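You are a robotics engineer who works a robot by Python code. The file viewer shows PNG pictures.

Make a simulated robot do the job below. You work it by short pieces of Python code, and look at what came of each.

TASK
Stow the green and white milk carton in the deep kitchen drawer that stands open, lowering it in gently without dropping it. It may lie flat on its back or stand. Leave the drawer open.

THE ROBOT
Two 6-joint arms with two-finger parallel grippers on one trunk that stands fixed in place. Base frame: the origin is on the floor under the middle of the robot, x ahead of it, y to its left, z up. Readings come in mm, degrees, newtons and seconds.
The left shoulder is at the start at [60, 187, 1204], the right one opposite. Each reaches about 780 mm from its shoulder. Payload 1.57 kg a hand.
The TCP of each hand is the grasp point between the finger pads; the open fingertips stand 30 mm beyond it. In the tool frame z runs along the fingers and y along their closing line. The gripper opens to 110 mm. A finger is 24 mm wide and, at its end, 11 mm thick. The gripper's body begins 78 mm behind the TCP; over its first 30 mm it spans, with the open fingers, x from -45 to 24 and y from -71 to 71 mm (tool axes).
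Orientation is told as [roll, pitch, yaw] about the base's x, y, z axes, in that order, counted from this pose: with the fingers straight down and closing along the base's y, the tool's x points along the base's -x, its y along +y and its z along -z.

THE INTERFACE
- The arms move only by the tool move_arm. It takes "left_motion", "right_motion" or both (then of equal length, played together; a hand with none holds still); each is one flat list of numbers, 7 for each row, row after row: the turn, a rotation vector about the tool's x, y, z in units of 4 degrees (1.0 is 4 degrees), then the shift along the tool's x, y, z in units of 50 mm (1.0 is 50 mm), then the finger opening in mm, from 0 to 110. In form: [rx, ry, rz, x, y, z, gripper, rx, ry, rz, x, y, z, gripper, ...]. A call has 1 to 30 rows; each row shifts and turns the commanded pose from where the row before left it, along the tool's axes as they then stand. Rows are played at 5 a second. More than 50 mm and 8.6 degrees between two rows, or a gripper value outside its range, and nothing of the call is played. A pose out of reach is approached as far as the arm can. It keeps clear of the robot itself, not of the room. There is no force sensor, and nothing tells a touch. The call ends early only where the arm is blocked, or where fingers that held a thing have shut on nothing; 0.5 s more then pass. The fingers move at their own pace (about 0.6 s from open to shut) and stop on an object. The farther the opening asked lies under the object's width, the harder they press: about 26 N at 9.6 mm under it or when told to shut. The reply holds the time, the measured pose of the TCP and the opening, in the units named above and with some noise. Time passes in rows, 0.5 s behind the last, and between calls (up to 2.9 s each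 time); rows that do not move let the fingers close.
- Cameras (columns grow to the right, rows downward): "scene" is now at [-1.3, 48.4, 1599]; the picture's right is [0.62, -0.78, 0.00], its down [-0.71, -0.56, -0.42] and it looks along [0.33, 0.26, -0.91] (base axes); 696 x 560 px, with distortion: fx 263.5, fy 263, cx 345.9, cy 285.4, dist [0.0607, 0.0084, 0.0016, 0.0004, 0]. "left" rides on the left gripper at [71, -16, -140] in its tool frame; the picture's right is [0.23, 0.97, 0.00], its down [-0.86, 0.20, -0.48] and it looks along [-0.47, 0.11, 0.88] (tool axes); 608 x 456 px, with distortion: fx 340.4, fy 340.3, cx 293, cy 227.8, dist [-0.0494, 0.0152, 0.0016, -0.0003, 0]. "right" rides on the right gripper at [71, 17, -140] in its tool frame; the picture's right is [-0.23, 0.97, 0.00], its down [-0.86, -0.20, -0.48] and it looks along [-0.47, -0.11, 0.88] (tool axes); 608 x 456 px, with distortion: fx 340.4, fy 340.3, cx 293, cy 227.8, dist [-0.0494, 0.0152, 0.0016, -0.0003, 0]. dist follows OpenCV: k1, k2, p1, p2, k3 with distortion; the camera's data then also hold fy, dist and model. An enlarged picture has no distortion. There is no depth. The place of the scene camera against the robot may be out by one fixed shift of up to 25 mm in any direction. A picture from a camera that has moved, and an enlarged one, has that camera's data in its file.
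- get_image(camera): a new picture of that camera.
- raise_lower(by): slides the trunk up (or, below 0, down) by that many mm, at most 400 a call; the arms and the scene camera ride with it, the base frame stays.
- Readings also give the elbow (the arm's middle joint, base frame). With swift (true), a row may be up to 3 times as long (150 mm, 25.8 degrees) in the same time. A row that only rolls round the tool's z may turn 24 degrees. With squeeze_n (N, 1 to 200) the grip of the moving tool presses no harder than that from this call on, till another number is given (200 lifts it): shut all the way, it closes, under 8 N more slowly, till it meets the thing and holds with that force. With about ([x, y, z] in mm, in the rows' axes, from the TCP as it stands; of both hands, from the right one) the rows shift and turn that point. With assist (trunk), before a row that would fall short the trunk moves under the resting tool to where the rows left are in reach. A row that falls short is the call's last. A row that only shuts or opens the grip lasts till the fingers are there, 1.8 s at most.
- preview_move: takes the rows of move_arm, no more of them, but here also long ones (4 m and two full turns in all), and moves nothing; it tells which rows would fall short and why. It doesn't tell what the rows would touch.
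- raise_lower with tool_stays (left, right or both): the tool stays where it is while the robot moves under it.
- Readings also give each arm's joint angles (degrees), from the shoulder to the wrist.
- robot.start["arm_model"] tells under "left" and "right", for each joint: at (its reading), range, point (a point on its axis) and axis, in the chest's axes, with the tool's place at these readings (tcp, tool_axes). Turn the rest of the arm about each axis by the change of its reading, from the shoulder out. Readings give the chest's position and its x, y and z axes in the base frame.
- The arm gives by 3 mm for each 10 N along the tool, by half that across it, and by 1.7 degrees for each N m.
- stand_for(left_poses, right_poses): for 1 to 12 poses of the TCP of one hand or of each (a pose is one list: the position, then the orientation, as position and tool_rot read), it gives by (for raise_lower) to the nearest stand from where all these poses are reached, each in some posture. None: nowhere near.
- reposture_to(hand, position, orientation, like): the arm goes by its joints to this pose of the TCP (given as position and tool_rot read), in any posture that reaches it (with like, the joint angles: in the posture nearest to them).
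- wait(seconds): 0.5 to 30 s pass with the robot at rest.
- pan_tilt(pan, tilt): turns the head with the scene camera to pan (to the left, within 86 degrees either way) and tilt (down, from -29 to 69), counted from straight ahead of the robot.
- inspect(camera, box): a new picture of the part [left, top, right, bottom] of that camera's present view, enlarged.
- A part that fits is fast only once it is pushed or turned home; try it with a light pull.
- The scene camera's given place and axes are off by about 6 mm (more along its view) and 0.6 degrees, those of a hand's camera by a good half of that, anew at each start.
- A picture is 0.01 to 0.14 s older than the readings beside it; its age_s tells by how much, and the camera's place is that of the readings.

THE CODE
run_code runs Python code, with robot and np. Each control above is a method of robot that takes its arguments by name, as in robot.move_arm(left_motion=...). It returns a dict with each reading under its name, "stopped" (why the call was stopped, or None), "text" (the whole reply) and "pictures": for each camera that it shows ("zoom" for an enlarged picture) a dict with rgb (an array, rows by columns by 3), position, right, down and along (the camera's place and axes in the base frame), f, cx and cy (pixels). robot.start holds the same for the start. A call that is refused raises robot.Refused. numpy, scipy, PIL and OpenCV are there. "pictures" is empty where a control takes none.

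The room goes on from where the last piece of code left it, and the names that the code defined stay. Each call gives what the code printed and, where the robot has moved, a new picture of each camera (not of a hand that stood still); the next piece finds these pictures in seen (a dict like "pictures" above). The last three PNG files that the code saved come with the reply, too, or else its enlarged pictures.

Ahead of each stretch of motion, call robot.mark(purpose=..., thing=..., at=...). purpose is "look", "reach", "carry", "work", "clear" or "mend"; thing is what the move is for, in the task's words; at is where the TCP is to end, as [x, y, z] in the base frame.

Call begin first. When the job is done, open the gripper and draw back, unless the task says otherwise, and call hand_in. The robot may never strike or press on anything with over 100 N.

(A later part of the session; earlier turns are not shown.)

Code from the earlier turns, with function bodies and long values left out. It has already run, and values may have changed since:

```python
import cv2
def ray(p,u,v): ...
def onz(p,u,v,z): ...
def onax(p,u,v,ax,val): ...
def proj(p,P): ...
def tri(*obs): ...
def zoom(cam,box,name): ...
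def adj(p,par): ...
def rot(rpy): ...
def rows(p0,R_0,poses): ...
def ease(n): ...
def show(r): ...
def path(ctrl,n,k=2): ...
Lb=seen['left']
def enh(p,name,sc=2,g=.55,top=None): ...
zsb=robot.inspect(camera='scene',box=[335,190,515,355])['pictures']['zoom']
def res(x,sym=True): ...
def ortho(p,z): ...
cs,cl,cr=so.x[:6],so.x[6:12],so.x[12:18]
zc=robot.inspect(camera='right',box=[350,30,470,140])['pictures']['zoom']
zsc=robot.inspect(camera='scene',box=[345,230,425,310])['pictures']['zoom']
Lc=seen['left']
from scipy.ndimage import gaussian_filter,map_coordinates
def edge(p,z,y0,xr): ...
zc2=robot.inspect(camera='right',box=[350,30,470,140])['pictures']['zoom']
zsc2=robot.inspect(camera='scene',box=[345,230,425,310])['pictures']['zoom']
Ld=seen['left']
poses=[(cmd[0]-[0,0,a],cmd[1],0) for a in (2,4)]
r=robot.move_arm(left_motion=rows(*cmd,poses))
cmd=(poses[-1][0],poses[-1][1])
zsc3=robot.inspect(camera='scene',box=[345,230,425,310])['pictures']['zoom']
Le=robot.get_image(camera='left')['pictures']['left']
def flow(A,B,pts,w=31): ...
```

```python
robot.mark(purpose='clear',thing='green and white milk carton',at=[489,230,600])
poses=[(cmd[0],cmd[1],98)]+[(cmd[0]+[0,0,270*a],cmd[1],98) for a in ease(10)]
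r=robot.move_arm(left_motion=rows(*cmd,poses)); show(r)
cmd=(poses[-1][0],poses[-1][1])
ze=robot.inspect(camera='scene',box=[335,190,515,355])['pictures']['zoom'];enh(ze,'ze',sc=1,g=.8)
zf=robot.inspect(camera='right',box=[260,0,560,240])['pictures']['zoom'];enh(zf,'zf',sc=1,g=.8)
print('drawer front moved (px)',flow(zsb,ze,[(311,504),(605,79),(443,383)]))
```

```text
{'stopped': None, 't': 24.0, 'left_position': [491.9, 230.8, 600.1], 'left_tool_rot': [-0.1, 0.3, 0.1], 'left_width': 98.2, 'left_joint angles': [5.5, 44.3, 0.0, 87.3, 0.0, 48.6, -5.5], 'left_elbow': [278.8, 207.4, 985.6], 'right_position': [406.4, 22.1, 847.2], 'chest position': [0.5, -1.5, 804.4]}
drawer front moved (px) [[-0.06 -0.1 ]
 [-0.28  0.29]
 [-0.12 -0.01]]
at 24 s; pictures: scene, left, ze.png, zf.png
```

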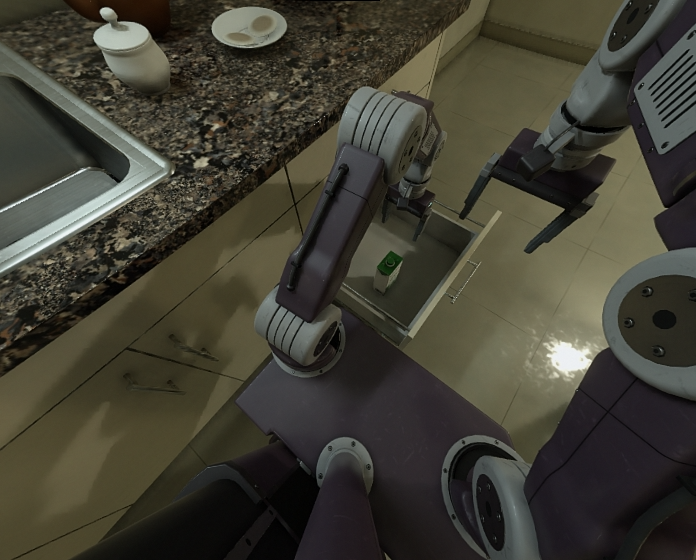

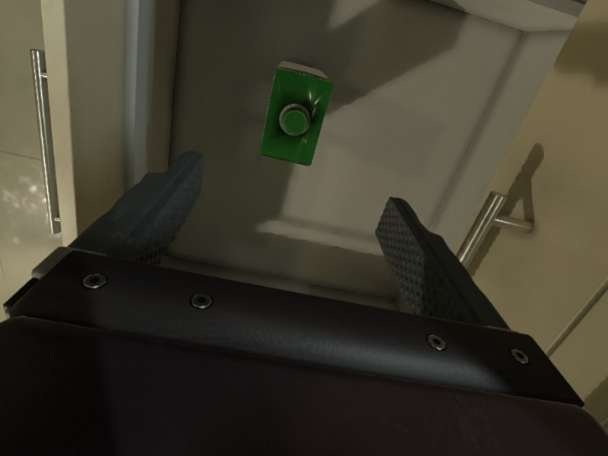

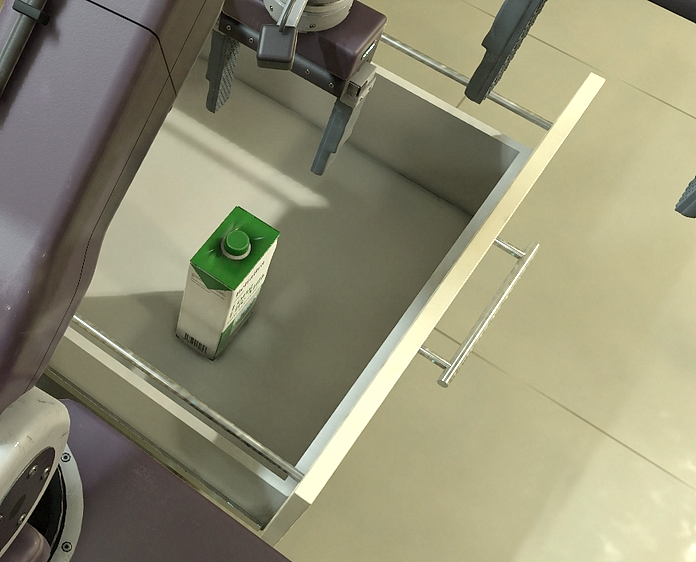

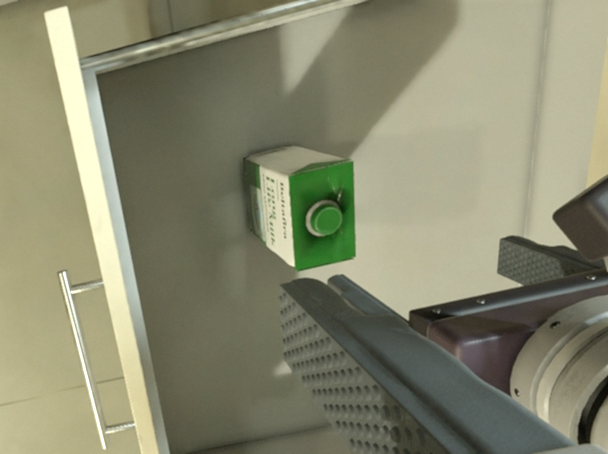

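Request:
hand_in()

```text
Handed in.
```

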